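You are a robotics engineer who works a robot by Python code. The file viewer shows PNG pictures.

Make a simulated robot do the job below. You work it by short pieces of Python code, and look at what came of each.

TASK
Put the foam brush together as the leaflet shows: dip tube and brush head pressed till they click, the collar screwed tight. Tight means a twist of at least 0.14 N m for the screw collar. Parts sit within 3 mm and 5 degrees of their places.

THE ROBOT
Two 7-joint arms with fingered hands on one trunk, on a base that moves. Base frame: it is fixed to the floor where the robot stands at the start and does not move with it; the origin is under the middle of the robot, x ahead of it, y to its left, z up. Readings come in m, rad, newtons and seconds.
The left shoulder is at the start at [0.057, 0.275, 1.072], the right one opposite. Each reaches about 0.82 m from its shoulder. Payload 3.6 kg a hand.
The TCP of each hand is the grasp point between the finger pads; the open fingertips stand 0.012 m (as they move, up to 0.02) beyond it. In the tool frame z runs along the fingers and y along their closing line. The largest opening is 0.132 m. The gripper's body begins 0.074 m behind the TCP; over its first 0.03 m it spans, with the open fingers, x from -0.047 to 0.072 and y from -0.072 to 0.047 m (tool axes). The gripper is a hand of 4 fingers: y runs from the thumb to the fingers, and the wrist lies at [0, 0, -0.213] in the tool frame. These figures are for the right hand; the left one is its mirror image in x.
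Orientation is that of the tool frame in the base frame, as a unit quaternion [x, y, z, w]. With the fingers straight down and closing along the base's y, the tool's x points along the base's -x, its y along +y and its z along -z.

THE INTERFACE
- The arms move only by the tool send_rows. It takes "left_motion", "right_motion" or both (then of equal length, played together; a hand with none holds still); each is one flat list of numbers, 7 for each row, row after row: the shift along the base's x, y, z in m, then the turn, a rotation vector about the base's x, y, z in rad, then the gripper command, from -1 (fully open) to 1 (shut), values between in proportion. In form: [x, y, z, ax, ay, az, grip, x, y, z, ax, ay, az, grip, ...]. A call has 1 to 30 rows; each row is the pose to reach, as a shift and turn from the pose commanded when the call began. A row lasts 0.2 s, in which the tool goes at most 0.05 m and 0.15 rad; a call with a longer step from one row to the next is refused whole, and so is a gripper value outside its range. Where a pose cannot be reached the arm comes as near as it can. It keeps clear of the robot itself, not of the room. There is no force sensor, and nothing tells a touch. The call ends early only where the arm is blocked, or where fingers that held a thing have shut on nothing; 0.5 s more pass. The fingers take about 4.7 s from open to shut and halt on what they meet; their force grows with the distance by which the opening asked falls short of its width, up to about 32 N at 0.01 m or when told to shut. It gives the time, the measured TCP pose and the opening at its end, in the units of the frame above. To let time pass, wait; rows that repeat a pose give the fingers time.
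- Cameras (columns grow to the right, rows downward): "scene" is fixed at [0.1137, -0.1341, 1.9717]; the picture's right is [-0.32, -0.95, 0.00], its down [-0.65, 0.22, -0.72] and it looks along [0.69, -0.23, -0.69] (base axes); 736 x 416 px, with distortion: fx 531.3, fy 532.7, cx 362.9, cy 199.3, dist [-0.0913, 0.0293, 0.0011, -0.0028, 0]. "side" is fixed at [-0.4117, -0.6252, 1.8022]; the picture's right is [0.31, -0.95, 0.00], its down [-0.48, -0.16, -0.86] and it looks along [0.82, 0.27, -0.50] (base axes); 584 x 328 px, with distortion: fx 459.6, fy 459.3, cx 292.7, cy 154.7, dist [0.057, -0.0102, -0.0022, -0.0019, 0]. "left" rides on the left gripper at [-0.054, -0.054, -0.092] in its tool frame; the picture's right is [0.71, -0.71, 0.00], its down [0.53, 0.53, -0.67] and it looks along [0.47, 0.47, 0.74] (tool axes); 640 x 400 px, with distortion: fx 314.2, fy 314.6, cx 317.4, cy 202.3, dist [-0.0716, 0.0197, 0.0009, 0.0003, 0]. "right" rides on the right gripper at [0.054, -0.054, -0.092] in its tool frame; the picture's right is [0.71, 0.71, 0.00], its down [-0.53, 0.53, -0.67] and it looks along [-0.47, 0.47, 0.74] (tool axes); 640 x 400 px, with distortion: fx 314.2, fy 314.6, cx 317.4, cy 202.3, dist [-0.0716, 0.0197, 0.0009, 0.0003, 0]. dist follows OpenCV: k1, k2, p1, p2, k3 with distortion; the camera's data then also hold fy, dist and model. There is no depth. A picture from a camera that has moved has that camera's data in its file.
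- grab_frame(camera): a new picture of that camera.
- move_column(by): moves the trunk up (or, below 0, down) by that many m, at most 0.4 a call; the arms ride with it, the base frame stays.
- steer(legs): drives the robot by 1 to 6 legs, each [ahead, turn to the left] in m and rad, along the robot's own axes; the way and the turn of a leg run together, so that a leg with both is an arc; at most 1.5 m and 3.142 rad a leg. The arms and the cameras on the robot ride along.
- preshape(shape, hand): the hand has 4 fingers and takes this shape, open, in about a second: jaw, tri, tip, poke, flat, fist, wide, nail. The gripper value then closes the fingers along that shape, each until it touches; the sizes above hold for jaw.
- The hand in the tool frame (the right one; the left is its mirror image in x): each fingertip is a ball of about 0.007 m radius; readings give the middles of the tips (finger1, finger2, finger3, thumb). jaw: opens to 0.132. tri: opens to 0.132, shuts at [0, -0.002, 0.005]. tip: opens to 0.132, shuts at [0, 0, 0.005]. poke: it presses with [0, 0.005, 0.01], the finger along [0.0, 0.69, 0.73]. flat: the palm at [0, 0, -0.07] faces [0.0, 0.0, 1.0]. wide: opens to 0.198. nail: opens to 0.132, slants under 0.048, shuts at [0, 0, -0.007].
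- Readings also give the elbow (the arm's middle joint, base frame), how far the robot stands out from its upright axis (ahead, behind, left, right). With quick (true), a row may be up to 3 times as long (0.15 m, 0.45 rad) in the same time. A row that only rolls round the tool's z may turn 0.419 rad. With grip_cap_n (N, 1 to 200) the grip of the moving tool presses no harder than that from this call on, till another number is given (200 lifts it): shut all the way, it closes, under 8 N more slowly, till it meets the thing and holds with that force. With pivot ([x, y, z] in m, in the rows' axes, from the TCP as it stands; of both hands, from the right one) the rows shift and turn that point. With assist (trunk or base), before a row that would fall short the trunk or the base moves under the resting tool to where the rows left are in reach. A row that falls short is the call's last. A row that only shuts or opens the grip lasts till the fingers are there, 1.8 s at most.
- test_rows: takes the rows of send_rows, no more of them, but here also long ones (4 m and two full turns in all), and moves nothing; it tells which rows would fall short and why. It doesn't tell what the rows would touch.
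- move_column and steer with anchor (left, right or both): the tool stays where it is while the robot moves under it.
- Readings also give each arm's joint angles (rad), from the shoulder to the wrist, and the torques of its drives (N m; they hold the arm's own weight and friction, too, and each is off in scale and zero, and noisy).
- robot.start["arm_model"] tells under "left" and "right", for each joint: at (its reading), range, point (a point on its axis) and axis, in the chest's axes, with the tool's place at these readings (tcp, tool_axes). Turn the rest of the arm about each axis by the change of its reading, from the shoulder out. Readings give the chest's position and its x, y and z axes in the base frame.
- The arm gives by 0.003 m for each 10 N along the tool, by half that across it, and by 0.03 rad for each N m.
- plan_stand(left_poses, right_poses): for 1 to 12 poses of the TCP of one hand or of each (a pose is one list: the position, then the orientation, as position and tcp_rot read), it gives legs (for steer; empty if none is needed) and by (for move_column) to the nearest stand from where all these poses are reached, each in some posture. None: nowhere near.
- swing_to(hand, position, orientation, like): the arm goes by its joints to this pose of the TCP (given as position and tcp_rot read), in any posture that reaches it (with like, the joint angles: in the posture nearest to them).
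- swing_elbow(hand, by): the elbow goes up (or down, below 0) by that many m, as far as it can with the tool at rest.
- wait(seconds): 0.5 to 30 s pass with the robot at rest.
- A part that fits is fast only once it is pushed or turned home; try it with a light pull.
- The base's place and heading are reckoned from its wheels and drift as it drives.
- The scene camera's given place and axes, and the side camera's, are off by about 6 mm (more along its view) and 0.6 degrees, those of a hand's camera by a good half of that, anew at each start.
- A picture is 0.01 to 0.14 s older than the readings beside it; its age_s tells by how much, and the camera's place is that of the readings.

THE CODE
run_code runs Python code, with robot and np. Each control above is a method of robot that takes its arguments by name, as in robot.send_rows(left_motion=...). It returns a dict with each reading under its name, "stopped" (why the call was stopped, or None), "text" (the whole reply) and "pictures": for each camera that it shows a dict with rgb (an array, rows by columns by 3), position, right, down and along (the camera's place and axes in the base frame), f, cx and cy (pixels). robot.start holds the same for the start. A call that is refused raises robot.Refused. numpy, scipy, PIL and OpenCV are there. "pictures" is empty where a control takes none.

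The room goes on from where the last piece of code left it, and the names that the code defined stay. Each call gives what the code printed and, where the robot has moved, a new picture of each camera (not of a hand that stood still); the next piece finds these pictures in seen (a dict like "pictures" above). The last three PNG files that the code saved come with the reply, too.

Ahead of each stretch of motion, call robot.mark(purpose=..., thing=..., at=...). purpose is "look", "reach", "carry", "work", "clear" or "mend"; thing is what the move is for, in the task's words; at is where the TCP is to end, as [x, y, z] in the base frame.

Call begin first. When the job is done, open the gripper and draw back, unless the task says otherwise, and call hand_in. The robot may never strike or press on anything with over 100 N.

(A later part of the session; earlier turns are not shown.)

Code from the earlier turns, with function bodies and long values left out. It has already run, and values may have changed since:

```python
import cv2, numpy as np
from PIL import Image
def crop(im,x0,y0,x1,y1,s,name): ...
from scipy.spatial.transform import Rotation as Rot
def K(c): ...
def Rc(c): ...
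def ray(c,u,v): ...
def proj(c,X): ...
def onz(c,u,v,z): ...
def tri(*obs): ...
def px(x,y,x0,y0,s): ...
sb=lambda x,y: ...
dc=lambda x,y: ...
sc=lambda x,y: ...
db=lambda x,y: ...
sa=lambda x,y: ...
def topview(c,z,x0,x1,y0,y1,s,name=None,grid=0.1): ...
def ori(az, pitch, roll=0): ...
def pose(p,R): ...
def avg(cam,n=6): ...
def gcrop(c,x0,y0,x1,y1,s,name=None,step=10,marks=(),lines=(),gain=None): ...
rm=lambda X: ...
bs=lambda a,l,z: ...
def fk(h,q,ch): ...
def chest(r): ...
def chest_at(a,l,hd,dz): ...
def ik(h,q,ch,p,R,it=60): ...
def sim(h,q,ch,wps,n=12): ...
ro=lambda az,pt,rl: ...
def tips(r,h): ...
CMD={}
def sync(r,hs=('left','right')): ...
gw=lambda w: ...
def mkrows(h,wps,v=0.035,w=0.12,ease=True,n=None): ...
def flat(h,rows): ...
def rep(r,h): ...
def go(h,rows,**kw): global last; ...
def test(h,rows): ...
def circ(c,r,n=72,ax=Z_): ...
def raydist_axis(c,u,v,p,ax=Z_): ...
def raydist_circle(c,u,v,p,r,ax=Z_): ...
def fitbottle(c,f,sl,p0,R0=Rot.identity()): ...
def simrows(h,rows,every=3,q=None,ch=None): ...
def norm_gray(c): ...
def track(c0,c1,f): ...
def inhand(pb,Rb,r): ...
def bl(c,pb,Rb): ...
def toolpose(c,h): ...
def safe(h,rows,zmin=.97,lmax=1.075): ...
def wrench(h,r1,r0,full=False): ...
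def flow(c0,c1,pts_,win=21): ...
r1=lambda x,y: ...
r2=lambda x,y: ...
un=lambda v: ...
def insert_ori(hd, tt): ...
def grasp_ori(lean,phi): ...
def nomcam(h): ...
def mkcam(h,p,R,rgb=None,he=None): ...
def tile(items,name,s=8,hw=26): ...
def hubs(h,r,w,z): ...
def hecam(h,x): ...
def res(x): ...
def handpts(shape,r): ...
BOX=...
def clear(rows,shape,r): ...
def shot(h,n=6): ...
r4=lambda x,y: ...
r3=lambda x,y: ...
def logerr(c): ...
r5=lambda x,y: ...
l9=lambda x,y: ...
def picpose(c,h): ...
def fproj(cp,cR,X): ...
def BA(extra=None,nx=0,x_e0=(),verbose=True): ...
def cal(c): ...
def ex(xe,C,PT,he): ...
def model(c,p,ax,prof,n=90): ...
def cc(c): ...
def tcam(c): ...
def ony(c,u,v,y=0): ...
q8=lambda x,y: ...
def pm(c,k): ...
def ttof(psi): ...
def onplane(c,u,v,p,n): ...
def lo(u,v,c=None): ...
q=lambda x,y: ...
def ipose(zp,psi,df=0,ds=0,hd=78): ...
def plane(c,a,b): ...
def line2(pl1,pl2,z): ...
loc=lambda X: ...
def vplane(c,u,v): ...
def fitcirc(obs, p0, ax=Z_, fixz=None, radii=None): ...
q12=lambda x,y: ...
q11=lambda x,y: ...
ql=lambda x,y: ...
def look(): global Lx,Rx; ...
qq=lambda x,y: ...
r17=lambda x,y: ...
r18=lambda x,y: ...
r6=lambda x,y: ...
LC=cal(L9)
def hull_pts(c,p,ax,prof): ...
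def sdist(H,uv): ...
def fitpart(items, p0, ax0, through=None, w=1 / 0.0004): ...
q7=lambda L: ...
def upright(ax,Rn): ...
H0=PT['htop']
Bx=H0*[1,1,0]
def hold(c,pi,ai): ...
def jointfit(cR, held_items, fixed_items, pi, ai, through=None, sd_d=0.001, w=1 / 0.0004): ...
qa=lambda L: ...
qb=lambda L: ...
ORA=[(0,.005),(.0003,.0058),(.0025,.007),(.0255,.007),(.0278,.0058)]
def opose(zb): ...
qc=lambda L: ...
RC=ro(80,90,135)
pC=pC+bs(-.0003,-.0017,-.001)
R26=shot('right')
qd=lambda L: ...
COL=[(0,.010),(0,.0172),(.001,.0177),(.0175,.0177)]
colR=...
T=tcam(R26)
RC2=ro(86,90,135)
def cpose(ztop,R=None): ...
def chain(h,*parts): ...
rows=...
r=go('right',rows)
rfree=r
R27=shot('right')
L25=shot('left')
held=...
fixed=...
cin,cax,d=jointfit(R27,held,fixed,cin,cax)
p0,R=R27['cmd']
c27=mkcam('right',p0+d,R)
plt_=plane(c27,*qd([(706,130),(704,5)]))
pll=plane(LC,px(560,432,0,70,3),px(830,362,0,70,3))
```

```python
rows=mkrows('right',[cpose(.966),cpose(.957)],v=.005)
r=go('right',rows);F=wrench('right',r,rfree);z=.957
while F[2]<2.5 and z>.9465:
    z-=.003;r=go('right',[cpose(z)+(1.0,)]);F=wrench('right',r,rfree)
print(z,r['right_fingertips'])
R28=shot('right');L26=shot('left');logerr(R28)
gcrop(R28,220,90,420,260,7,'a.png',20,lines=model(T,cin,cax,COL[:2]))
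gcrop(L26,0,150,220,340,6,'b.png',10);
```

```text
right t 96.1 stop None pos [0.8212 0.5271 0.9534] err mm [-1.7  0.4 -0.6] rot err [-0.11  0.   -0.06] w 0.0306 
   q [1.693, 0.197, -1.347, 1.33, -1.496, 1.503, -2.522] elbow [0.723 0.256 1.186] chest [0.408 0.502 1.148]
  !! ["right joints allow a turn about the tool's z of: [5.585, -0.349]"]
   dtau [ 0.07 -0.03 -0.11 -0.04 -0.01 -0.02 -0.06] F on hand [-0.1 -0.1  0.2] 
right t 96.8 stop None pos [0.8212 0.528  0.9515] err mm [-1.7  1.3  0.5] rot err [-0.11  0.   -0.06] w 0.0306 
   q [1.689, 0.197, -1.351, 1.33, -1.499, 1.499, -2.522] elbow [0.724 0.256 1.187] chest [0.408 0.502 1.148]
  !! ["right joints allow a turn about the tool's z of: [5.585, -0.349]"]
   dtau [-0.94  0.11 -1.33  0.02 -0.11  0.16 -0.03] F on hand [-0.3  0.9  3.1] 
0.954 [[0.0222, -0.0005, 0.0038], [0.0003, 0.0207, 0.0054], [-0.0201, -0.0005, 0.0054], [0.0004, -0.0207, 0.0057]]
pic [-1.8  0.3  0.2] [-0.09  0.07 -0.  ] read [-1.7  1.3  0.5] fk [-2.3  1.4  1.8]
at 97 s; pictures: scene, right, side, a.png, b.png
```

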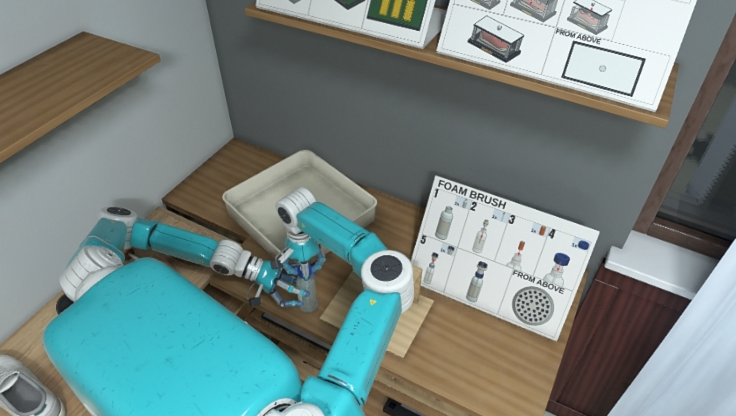

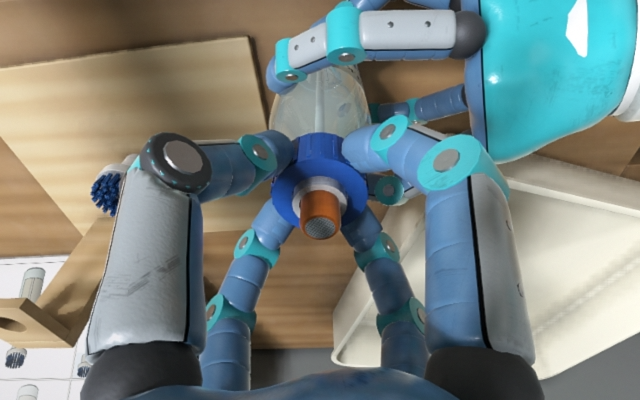

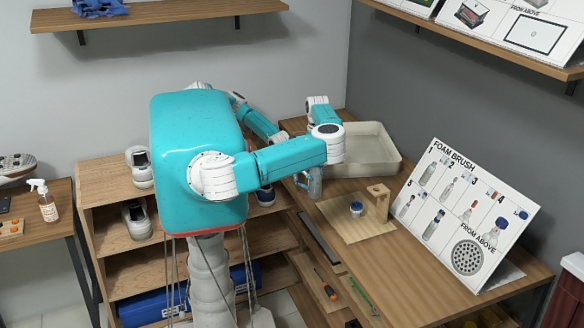

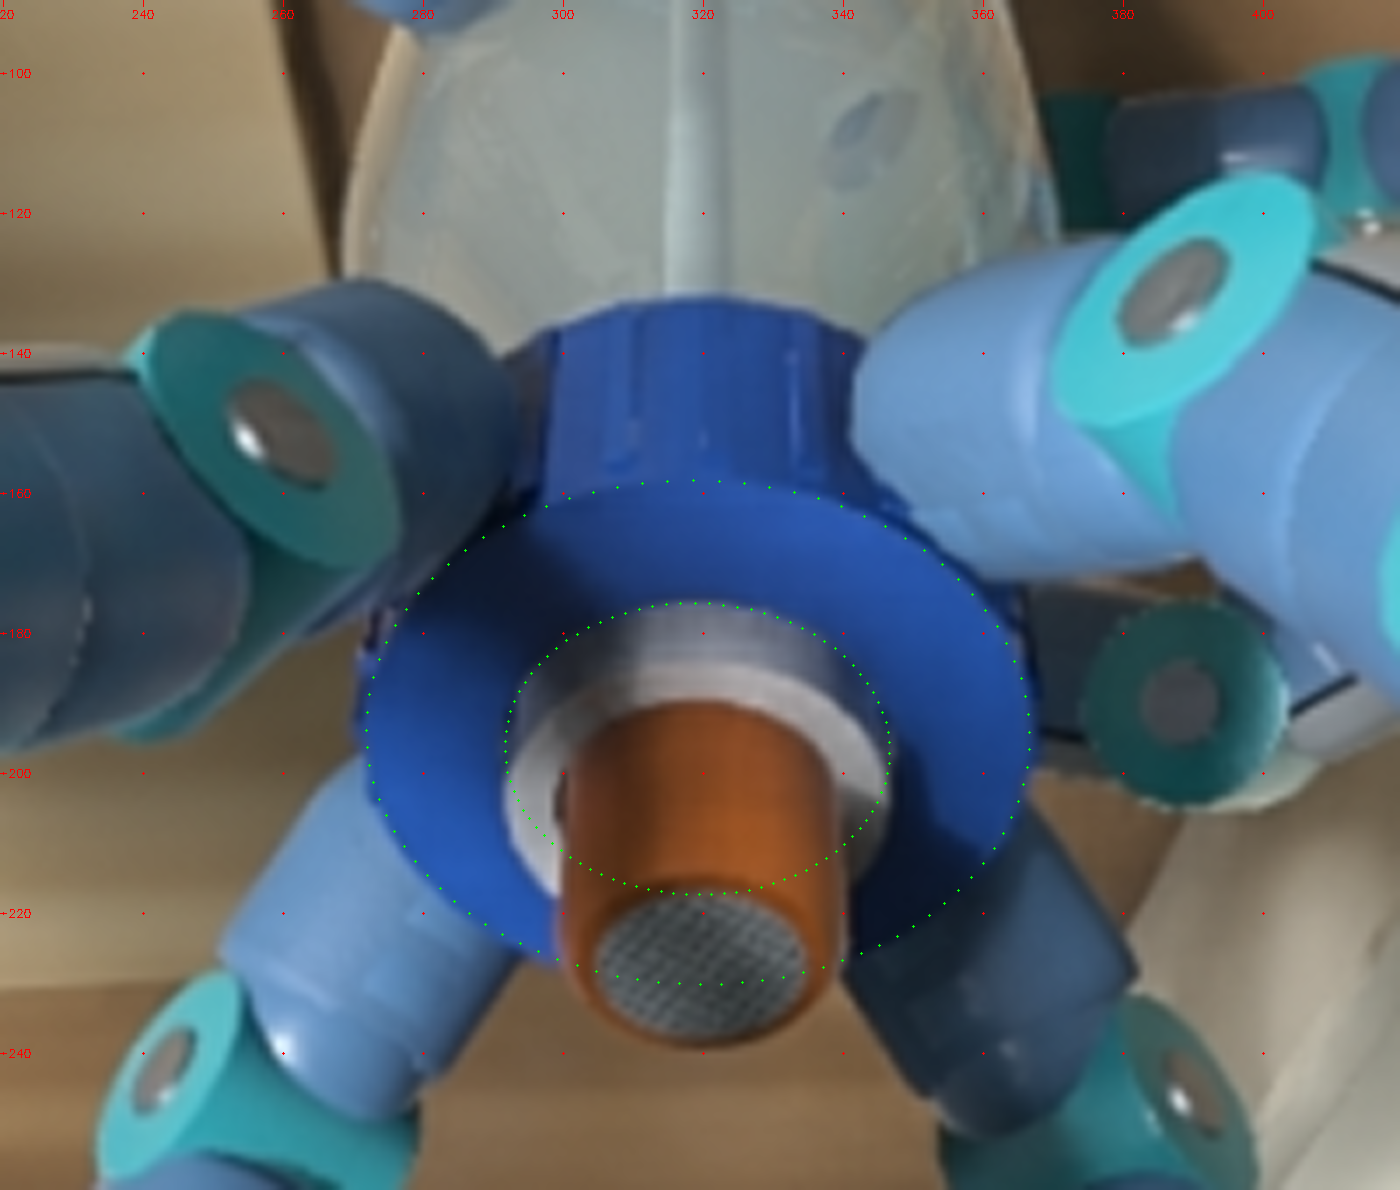

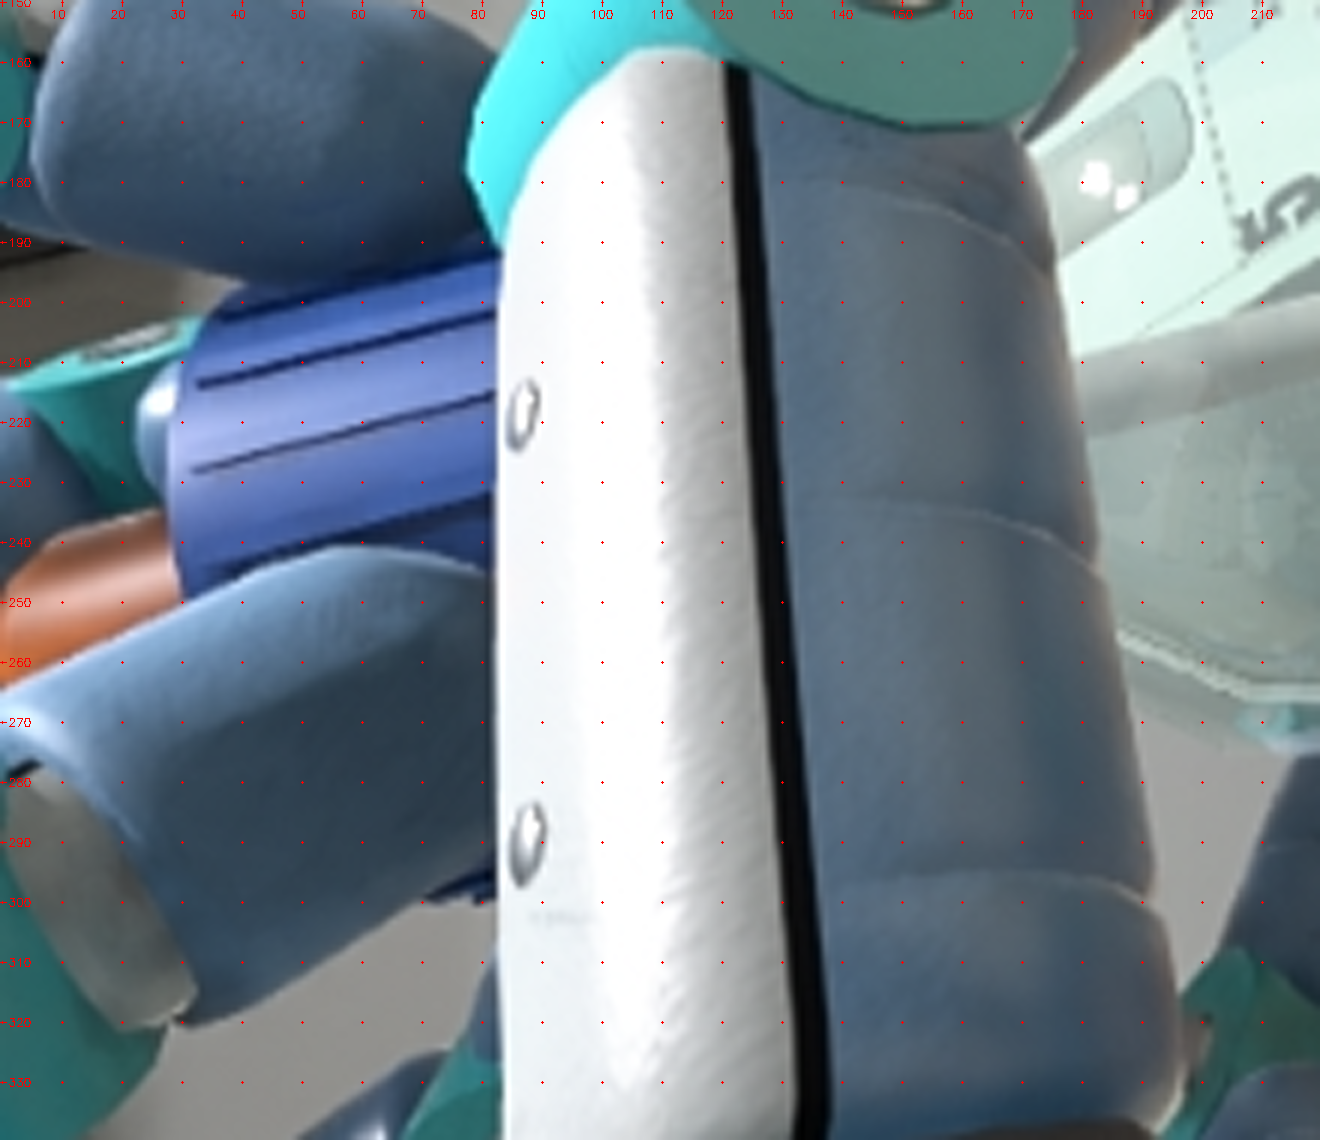

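```python
robot.mark(purpose='work',thing='collar',at=list(cpose(.945)[0]))
ce=np.array([.0014,-.0001,-.0033]);cen=CMD['right'][0]+CMD['right'][1].apply(ce)
ANG=0.
def screw(a1,z1,step=14.,g=None,ease=True):
    # from the present angle/height to a1 (deg, clockwise) and collar top z1
    z0=(CMD['right'][0]+CMD['right'][1].apply(ce))[2];N=int(np.ceil(abs(a1-ANG)/step))+(1 if ease else 0);sp=np.ones(N)
    if ease and N>2:sp[0]=sp[-1]=.5
    o=[]
    for s_ in np.cumsum(sp)/sp.sum():
        R=Rot.from_euler('z',-(ANG+(a1-ANG)*s_),degrees=True)*RC2;o.append((np.r_[cen[:2],z0+(z1-z0)*s_]-R.apply(ce),R,CMD['right'][2] if g is None else g))
    return o
def turn(a1,z1,step=14.,**kw):
    global ANG
    try: r=go('right',screw(a1,z1,step),**kw)
    except robot.Refused as e:
        print('refused',e);r=go('right',screw(a1,z1,8.2),**kw)
    ANG=a1;wrench('right',r,rfree);print('   tau7',r['right_joint torques'][6],'free',rfree['right_joint torques'][6],r['right_fingertips']);wrench('left',r,rfree,True);return r
def meshc(c):
    im=np.asarray(c['rgb']).astype(float);sub=im[205:300,290:350]
    orange=((sub[...,0]-sub[...,2])>0.35*sub[...,0]+8).astype('u1');ys,xs=np.nonzero(orange);col=orange[:,22:38].mean(1)
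    return 205+np.nonzero(col>.5)[0].max()+.5
def depth(c):
    v=meshc(c);zs=np.arange(-.035,-.01,.0001);vs=[fproj(T['position'],Rc(T),circ([ce[0],ce[1],z+.0003],.0058,60))[:,1].max() for z in zs]
    z=zs[np.argmin(np.abs(np.array(vs)-v))];print('   insert top v',v,'-> collar top below head top, mm: %.1f'%((ce[2]-z-.0114)*1e3))
depth(R28)
r=turn(120,.9528)
R29=shot('right');L27=shot('left');logerr(R29);depth(R29)
print(flow(L26,L27,[(418,35),(370,200),(315,195)]))
gcrop(R29,220,100,420,280,7,'a.png',20,lines=model(T,cin,cax,COL[:2]));
```

```text
insert top v 293.5 -> collar top below head top, mm: 20.3
right t 99.3 stop None pos [0.8206 0.5282 0.9518] err mm [0.  0.9 2.3] rot err [0.14 0.21 0.28] w 0.0307 
   q [1.724, 0.206, -1.4, 1.337, -1.449, 1.452, -0.429] elbow [0.724 0.258 1.193] chest [0.408 0.502 1.148]
  !! ["right joints allow a turn about the tool's z of: [3.491, -2.443]"]
   dtau [-0.99 -0.19 -1.83 -0.45 -0.08  0.14  0.03] F on hand [-0.5  0.9  4. ] 
   tau7 -0.17 free -0.2 [[0.0222, -0.0005, 0.0038], [0.0003, 0.0207, 0.0054], [-0.0201, -0.0005, 0.0054], [0.0004, -0.0207, 0.0057]]
   dtau [-0.23 -0.58  0.34 -0.16  0.05  0.16  0.11] F on hand [0.4 2.6 0.1] [-0.26  0.09 -0.82]
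pic [-0.7  1.   0.7] [0.24 0.09 0.16] read [0.  0.9 2.3] fk [-1.5  1.7  2.7]
   insert top v 217.5 -> collar top below head top, mm: -4.6
[[ 0.0299  0.3037]
 [-0.0949  0.0587]
 [-0.0537 -0.0203]]
at 99 s; pictures: scene, right, side, a.png
```

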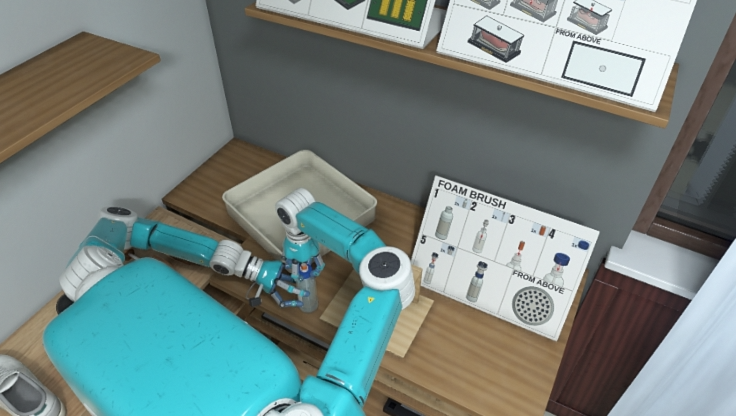

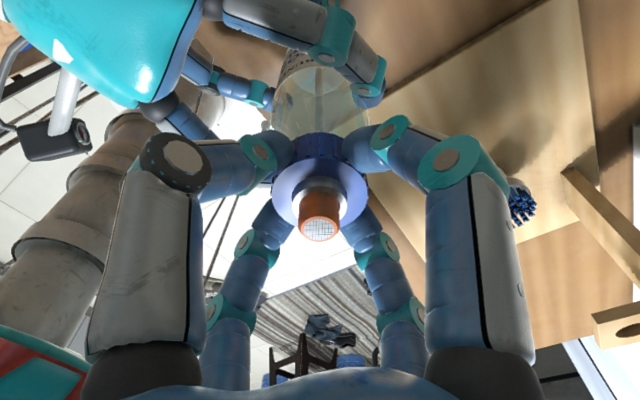

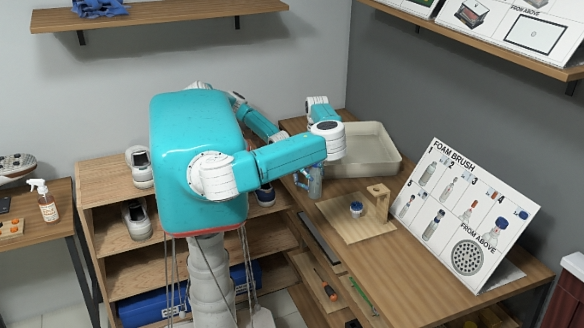

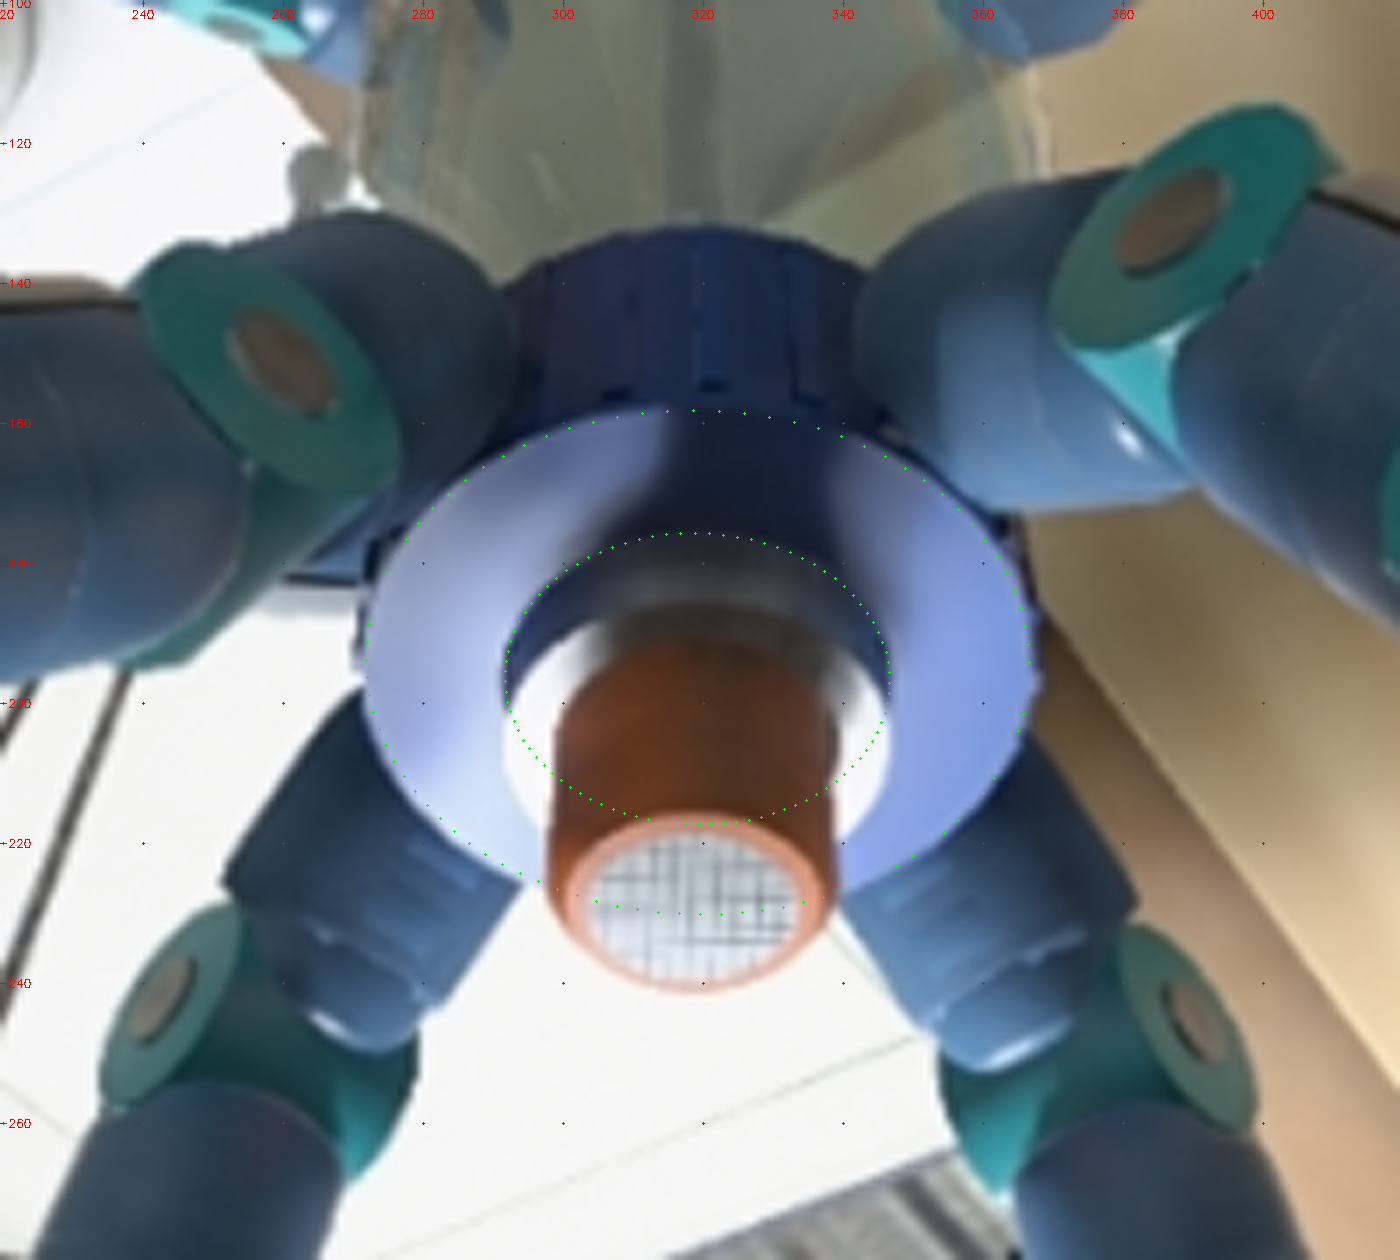

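```python
r=turn(308,.9516,step=18)
R30=shot('right');L28=shot('left');logerr(R30)
print(flow(L26,L28,[(418,35),(370,200),(315,195)]))
def strip(cs,name='a.png',gain=None): Image.fromarray(np.hstack([gcrop(c,275,125,365,275,6,None,10,gain=gain) for c in cs])).save(name)
strip([R28,R29,R30])
for dz in np.arange(.003,.0151,.001):
    z=cin[2]-dz;print('%.0f mm: head near edge v %.1f, insert top far edge v %.1f'%(dz*1e3,fproj(T['position'],Rc(T),circ([cin[0],cin[1],z],.0097,60))[:,1].min(),fproj(T['position'],Rc(T),circ([cin[0],cin[1],z-.0111],.0058,60))[:,1].max()))
```

```text
right t 102.2 stop None pos [0.8248 0.5276 0.95  ] err mm [ 1.5 -0.2  1.7] rot err [-0.   -0.   -0.03] w 0.0307 
   q [1.861, 0.208, -1.59, 1.318, -1.26, 1.3, 2.81] elbow [0.72  0.269 1.234] chest [0.408 0.502 1.149]
  !! ["right joints allow a turn about the tool's z of: [0.175, -5.76]"]
   dtau [-0.68  0.71 -2.24 -1.3  -0.27 -0.03  0.06] F on hand [-2.1  0.8  3.6] 
   tau7 -0.14 free -0.2 [[0.0222, -0.0005, 0.0038], [0.0003, 0.0207, 0.0054], [-0.0201, -0.0005, 0.0054], [0.0004, -0.0207, 0.0057]]
   dtau [ 0.59 -0.48 -0.33  0.56  0.06  0.07  0.02] F on hand [-0.   1.3 -0.9] [-0.36 -0.24  0.33]
pic [ 0.2 -0.4  0.4] [-0.14  0.04 -0.13] read [ 1.5 -0.2  1.7] fk [-1.4  1.2  2.2]
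[[ 1.6326 -3.6078]
 [-0.0345  0.2745]
 [-0.0379  0.3659]]
3 mm: head near edge v 181.7, insert top far edge v 237.4
4 mm: head near edge v 183.5, insert top far edge v 239.6
5 mm: head near edge v 185.4, insert top far edge v 241.8
6 mm: head near edge v 187.3, insert top far edge v 244.0
7 mm: head near edge v 189.2, insert top far edge v 246.3
8 mm: head near edge v 191.1, insert top far edge v 248.6
9 mm: head near edge v 193.1, insert top far edge v 251.0
10 mm: head near edge v 195.1, insert top far edge v 253.3
11 mm: head near edge v 197.1, insert top far edge v 255.8
12 mm: head near edge v 199.2, insert top far edge v 258.2
13 mm: head near edge v 201.3, insert top far edge v 260.7
14 mm: head near edge v 203.4, insert top far edge v 263.2
15 mm: head near edge v 205.6, insert top far edge v 265.8
at 102 s; pictures: scene, right, side, a.png
```

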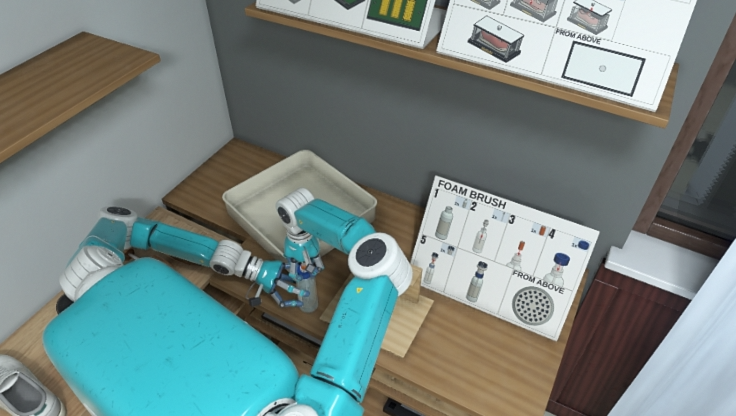

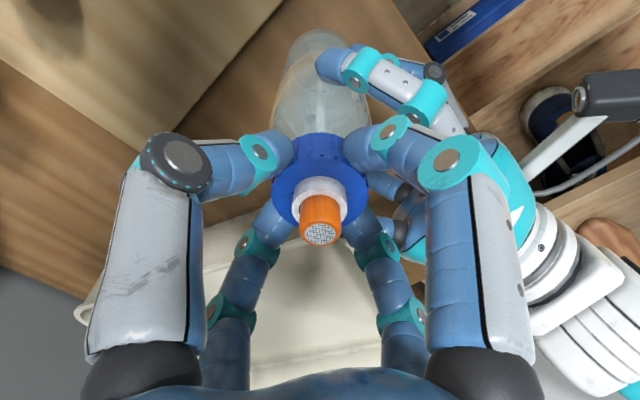

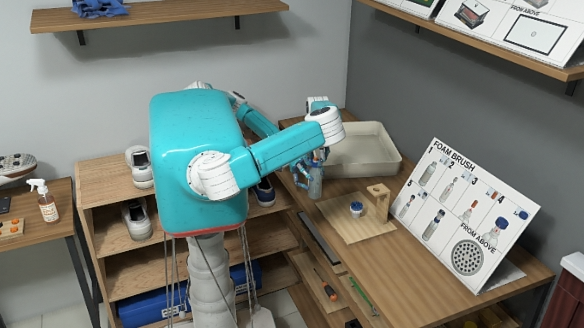

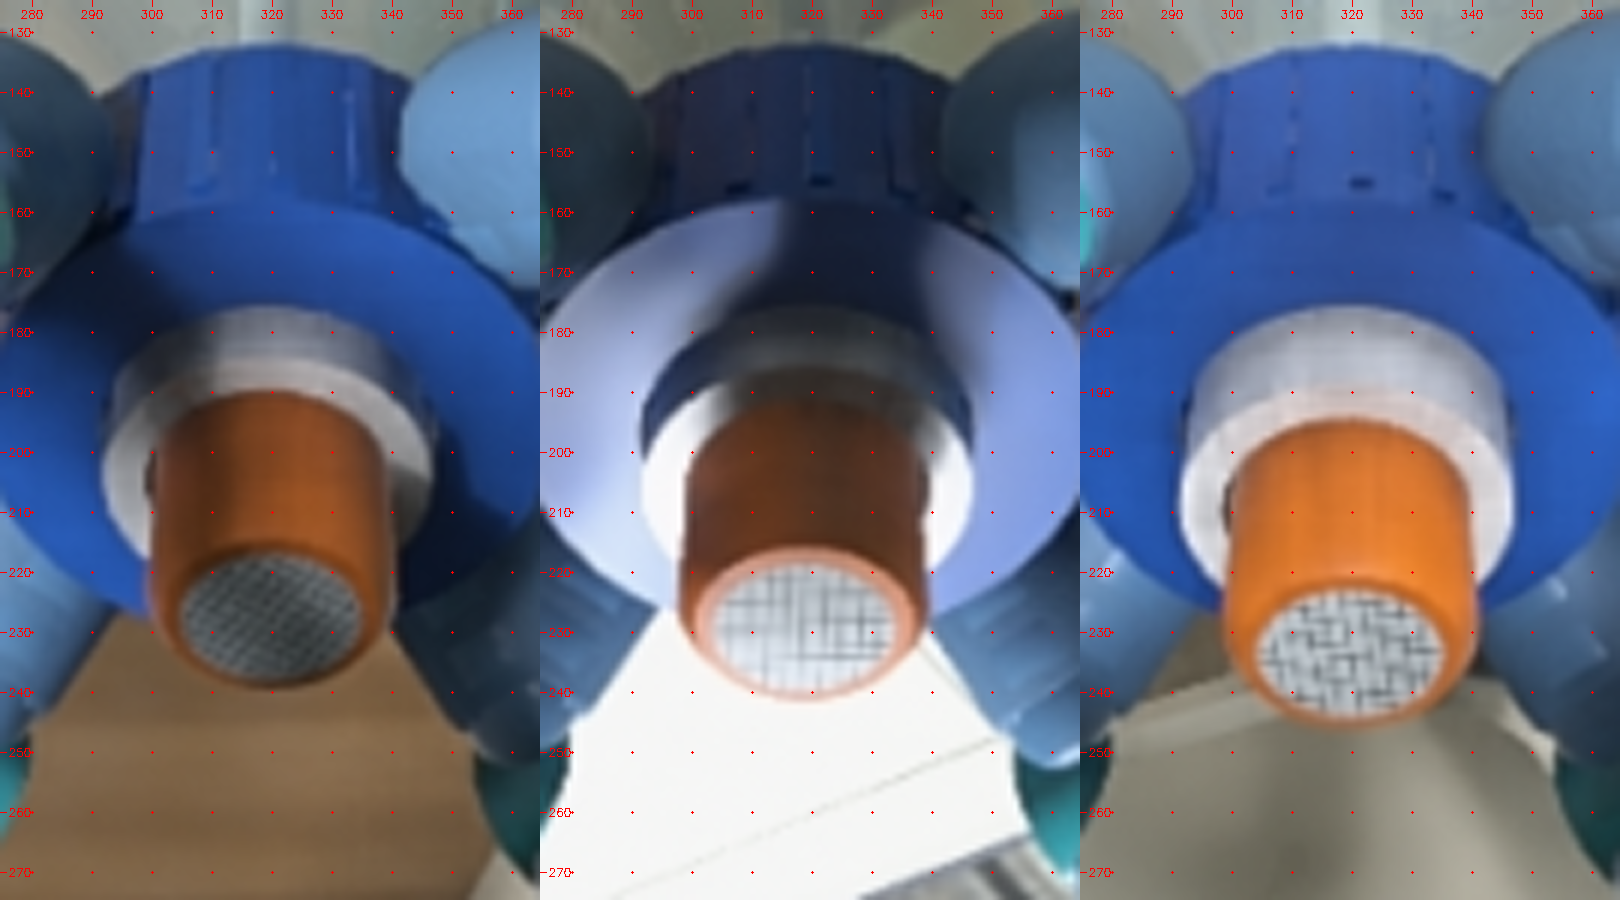

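```python
def rewind(a1,z,cap=10):
    global ANG
    p,R,_=CMD['right'];g=gw(.045);CMD['right'][2]=g
    rows=[(p,R,g)]+screw(a1,z,22.5,g);rows.append(rows[-1][:2]+(1.0,))
    r=go('right',rows,grip_cap_n=cap);ANG=a1;wrench('right',r,rfree);print('   tau7',r['right_joint torques'][6],r['right_fingertips']);return r
ce=np.array([.0005,0,-.0033])
r=rewind(-14,.9515)
R31=shot('right',4)
if abs(r['right_width']-.031)<.003 and not r['stopped']:
    r=turn(150,.9498,step=18);R32=shot('right',4)
    if r['right_joint torques'][6]<-.06:
        r=turn(308,.9483,step=18)
    R33=shot('right');L29=shot('left');strip([R31,R32,R33]);print(flow(L26,L29,[(418,35),(370,200),(315,195)]))
```

```text
right t 108.3 stop None pos [0.8231 0.5266 0.9476] err mm [ 0.7 -0.7 -0.6] rot err [-0.09 -0.24 -0.03] w 0.0302 
   q [1.684, 0.192, -1.356, 1.326, -1.504, 1.494, -2.766] elbow [0.726 0.256 1.182] chest [0.408 0.502 1.149]
  !! ["right joints allow a turn about the tool's z of: [5.76, -0.175]"]
   dtau [ 0.15 -0.45  0.17  0.16  0.04 -0.02  0.  ] F on hand [ 0.3 -0.3 -0.2] 
   tau7 -0.2 [[0.0216, -0.0001, 0.0048], [0.0003, 0.0207, 0.0054], [-0.0201, -0.0005, 0.0054], [0.0004, -0.0207, 0.0057]]
right t 111.0 stop None pos [0.8207 0.528  0.9487] err mm [-0.8  0.2  2.2] rot err [ 0.42  0.23 -0.16] w 0.0303 
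   q [1.733, 0.206, -1.429, 1.333, -1.429, 1.424, 0.093] elbow [0.726 0.257 1.197] chest [0.408 0.502 1.149]
  !! ["right joints allow a turn about the tool's z of: [2.967, -2.967]"]
   dtau [ 0.34  0.54 -0.97 -0.73 -0.33  0.24  0.01] F on hand [-1.3  1.5  0.7] 
   tau7 -0.19 free -0.2 [[0.0216, -0.0001, 0.0048], [0.0003, 0.0207, 0.0054], [-0.0201, -0.0005, 0.0054], [0.0004, -0.0207, 0.0057]]
   dtau [ 0.32  0.79  0.16 -0.15  0.1   0.04  0.07] F on hand [-1.1 -2.3 -1.2] [-0.08 -0.33  0.58]
right t 113.5 stop None pos [0.8229 0.5281 0.9451] err mm [0.5 0.4 0.1] rot err [-0.11 -0.31 -0.03] w 0.0305 
   q [1.843, 0.209, -1.576, 1.333, -1.292, 1.306, 2.829] elbow [0.719 0.266 1.225] chest [0.408 0.502 1.149]
  !! ["right joints allow a turn about the tool's z of: [0.175, -5.76]"]
   dtau [ 0.3   1.04 -0.22 -0.23  0.23  0.27  0.01] F on hand [ 1.   1.3 -1.6] 
   tau7 -0.19 free -0.2 [[0.0216, -0.0001, 0.0048], [0.0003, 0.0207, 0.0054], [-0.0201, -0.0005, 0.0054], [0.0004, -0.0207, 0.0057]]
   dtau [ 1.14  0.33  0.61 -0.22  0.07  0.21  0.14] F on hand [-2.   0.6 -2.2] [-0.64 -0.42  0.2 ]
[[ 0.886  -5.2717]
 [ 0.0039 -0.0023]
 [ 0.0394 -0.0591]]
at 113 s; pictures: scene, right, side, a.png
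```

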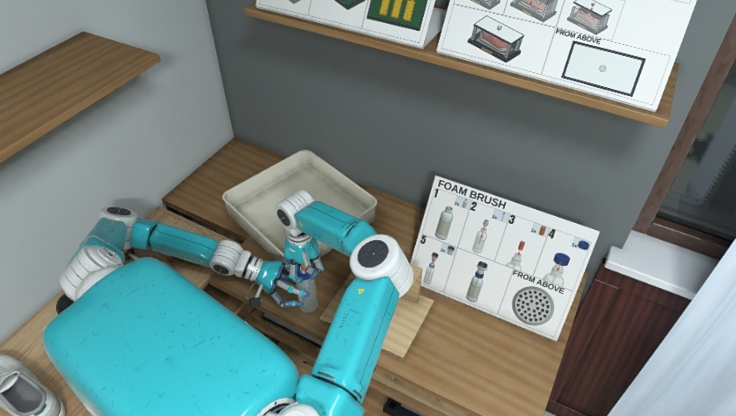

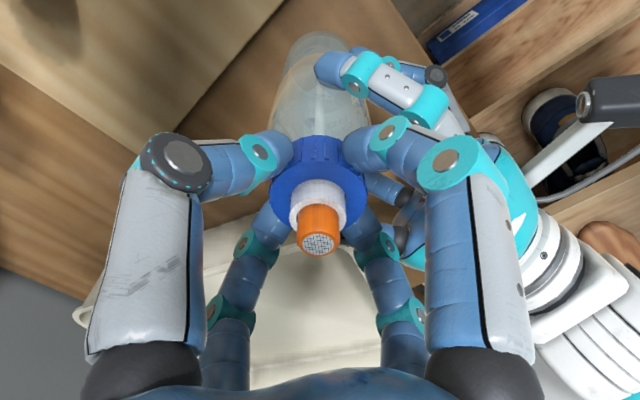

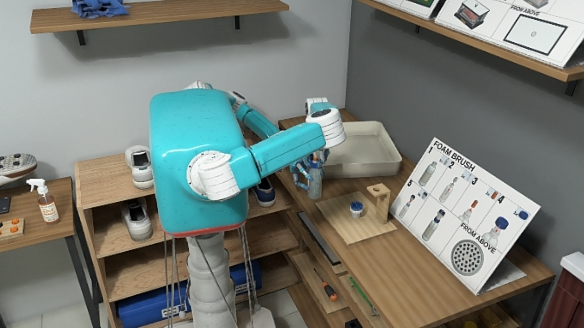

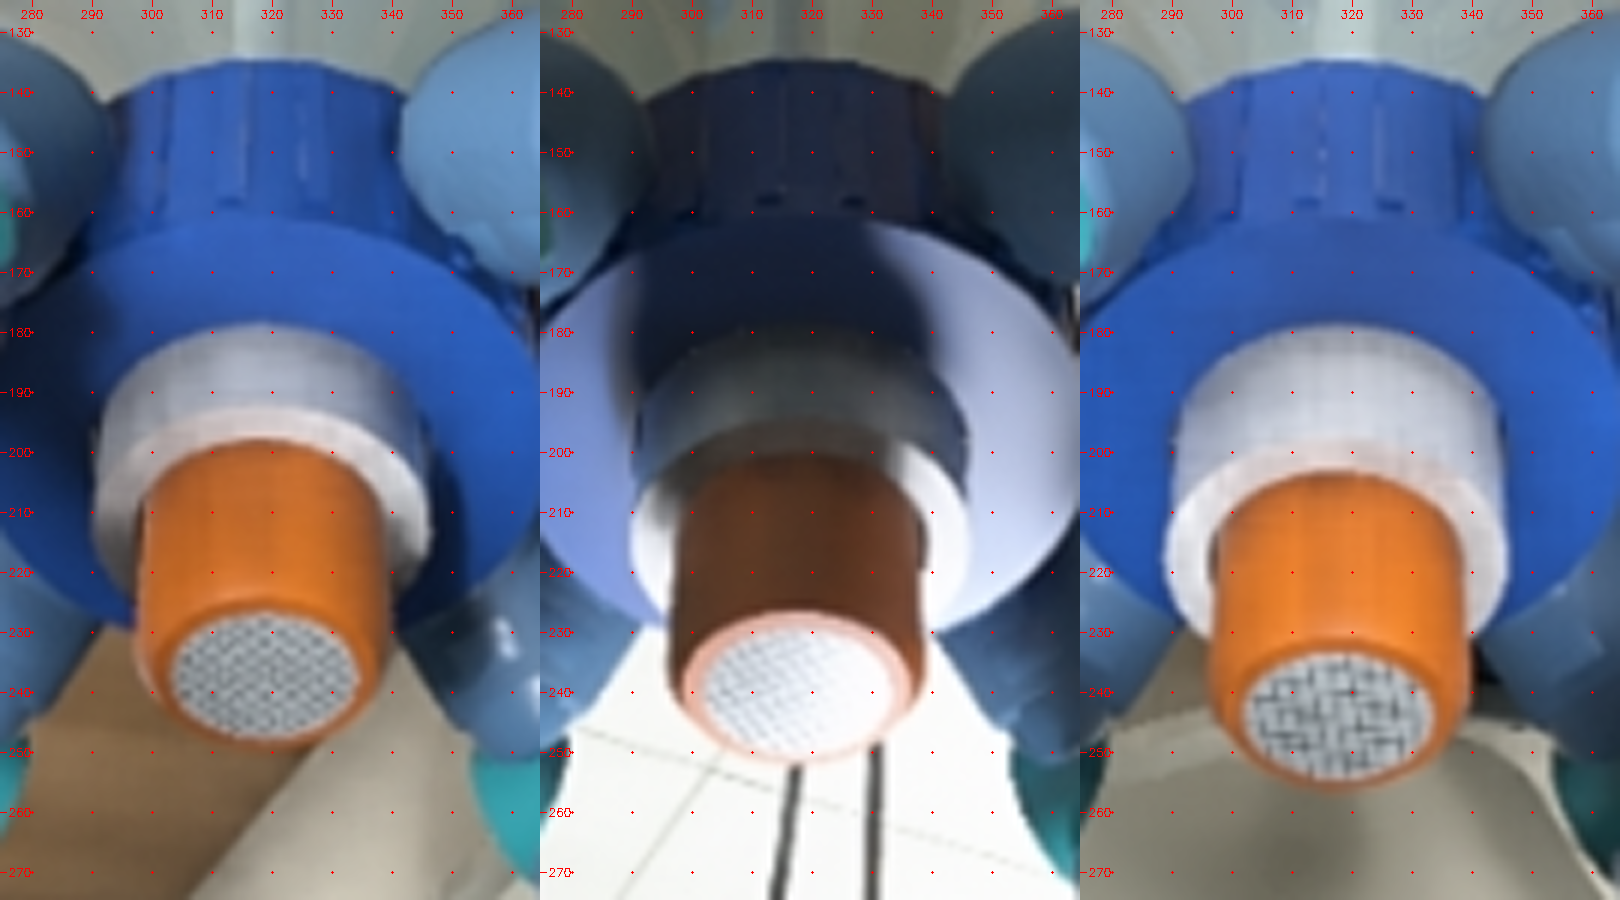

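```python
r=rewind(-14,.9486)
R34=shot('right',4);cs=[R34]
if abs(r['right_width']-.031)<.003 and not r['stopped']:
    r=turn(170,.9464,step=18);R35=shot('right',4);cs.append(R35)
    if r['right_joint torques'][6]<-.08:
        r=turn(308,.9451,step=18);R36=shot('right');cs.append(R36)
    L30=shot('left');strip(cs);print(flow(L26,L30,[(370,200),(315,195)]))
```

```text
right t 119.6 stop None pos [0.8229 0.5281 0.9449] err mm [ 0.6  0.7 -0.4] rot err [-0.25  0.2  -0.03] w 0.0293 
   q [1.679, 0.188, -1.358, 1.323, -1.506, 1.494, -2.768] elbow [0.726 0.257 1.18 ] chest [0.408 0.502 1.149]
  !! ["right joints allow a turn about the tool's z of: [5.76, -0.175]"]
   dtau [ 0.36 -0.58 -0.11  0.22  0.15 -0.02  0.03] F on hand [ 0.7 -0.3 -0.1] 
   tau7 -0.17 [[0.0216, -0.0001, 0.0048], [0.0003, 0.0207, 0.0054], [-0.0211, -0.0005, 0.0064], [0.0004, -0.0207, 0.0057]]
right t 122.5 stop None pos [0.8197 0.5279 0.9427] err mm [-1.9 -0.  -0.4] rot err [ 0.11  0.01 -0.41] w 0.0297 
   q [1.738, 0.202, -1.443, 1.335, -1.428, 1.415, 0.45] elbow [0.724 0.255 1.2  ] chest [0.408 0.502 1.149]
  !! ["right joints allow a turn about the tool's z of: [2.618, -3.316]"]
   dtau [-0.06  0.8  -1.    0.21  0.03  0.47  0.03] F on hand [0.6 2.3 0.3] 
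   tau7 -0.17 free -0.2 [[0.0216, -0.0001, 0.0048], [0.0003, 0.0207, 0.0054], [-0.0202, 0.0002, 0.0051], [0.0004, -0.0207, 0.0057]]
   dtau [-0.14  1.15  0.22 -0.38  0.09  0.08  0.13] F on hand [-0.1 -3.2 -1. ] [ 0.02 -0.15  0.06]
right t 124.8 stop None pos [0.8211 0.5275 0.9419] err mm [-1.4 -0.2  0.1] rot err [-0.11 -0.31 -0.18] w 0.0297 
   q [1.829, 0.208, -1.567, 1.333, -1.307, 1.311, 2.831] elbow [0.722 0.263 1.22 ] chest [0.408 0.502 1.149]
  !! ["right joints allow a turn about the tool's z of: [0.175, -5.76]"]
   dtau [-0.43  0.75 -1.04 -0.39  0.16  0.38 -0.03] F on hand [0.7 1.9 0.5] 
   tau7 -0.23 free -0.2 [[0.0222, -0.0004, 0.0047], [0.0003, 0.0207, 0.0054], [-0.0202, 0.0002, 0.0051], [0.0004, -0.0207, 0.0057]]
   dtau [ 0.15  0.1   0.41 -0.07  0.03  0.19  0.11] F on hand [ 0.4  0.7 -1.3] [-0.42 -0.03 -0.59]
[[-0.0065  0.015 ]
 [ 0.0224  0.0106]]
at 125 s; pictures: scene, right, side, a.png
```

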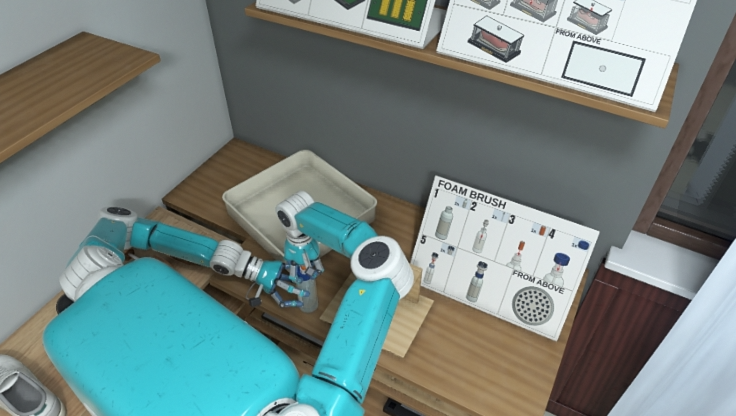

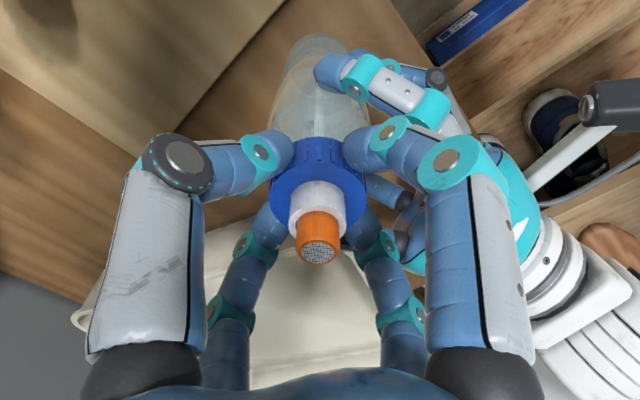

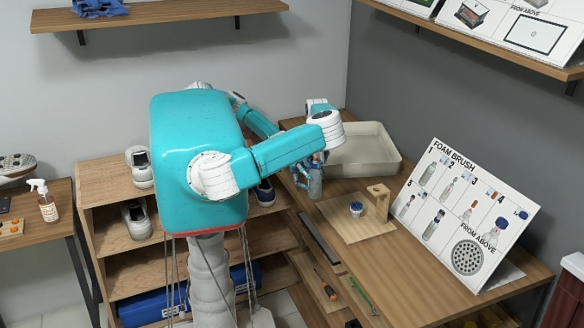

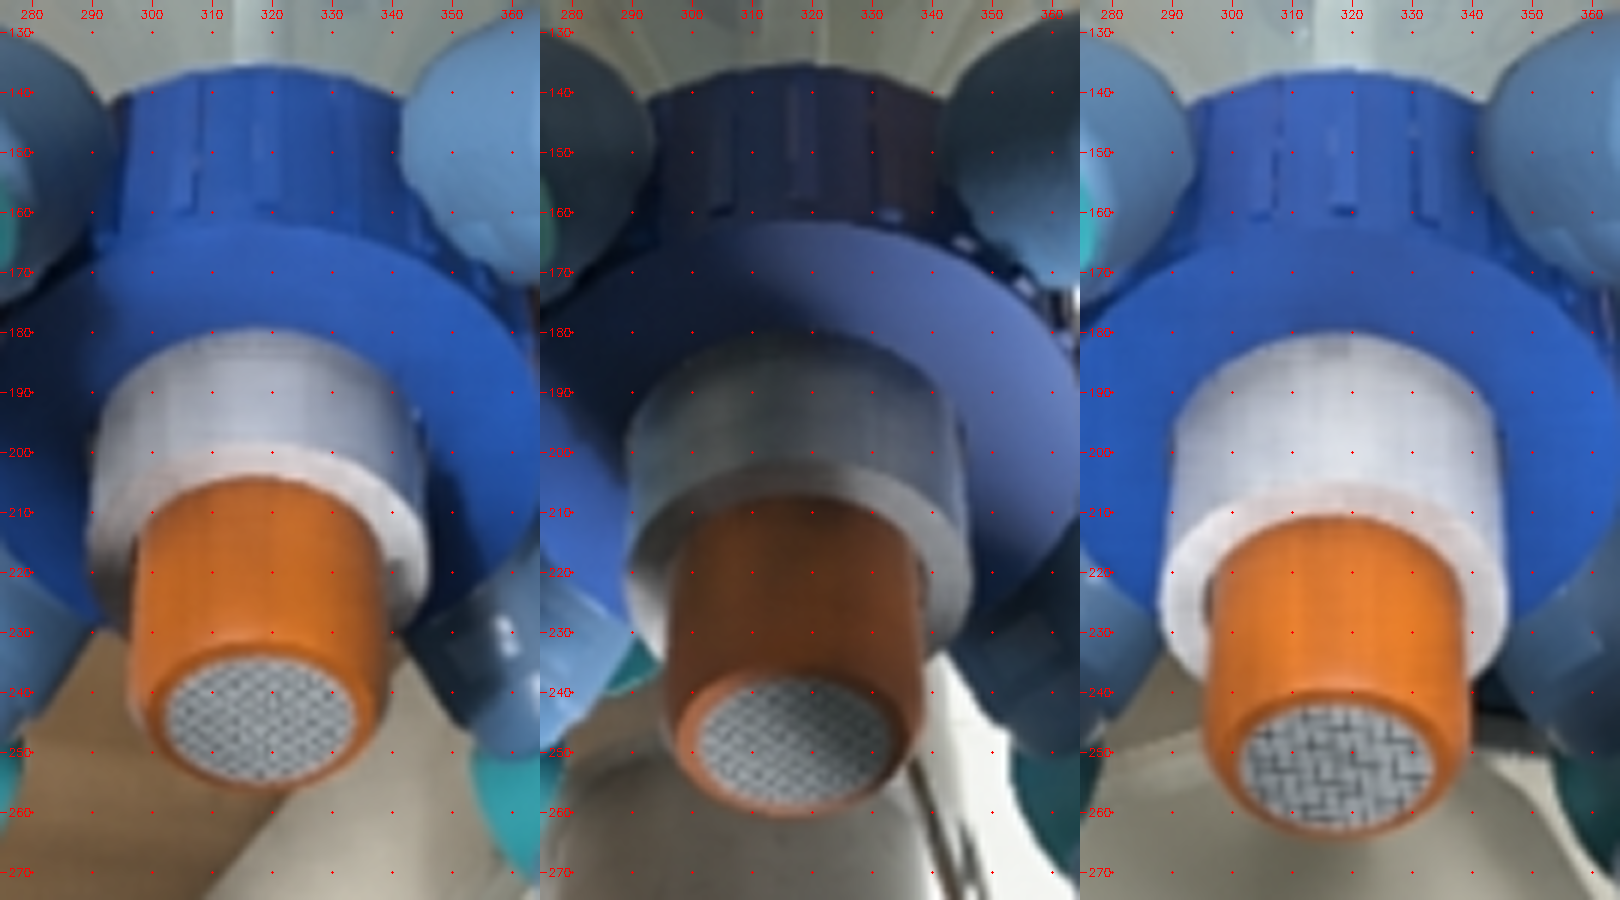

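```python
print(BOX)
print(ce,cen)
cR=shot('right'); cL=avg('left')
Image.fromarray(np.asarray(cR['rgb'])).resize((1280,800)).save('a.png')
Image.fromarray(np.asarray(cL['rgb'])).resize((1280,800)).save('b.png')
```

```text
{'plate': ((0.912, 0.279, 0.934), (0.972, 0.331, 0.9445)), 'post': ((0.96, 0.279, 0.8), (0.972, 0.331, 0.9445)), 'tray': ((0.885, 0.6, 0.8), (1.1, 0.9, 0.885)), 'board': ((0.8, 0.242, 0.8), (0.99, 0.485, 0.8076)), 'table': ((0.755, -0.1, 0.7), (1.3, 1.0, 0.802))}
[ 0.0005  0.     -0.0033] [ 0.9421 -0.2578  0.9543]
at 125 s; pictures: a.png, b.png
```

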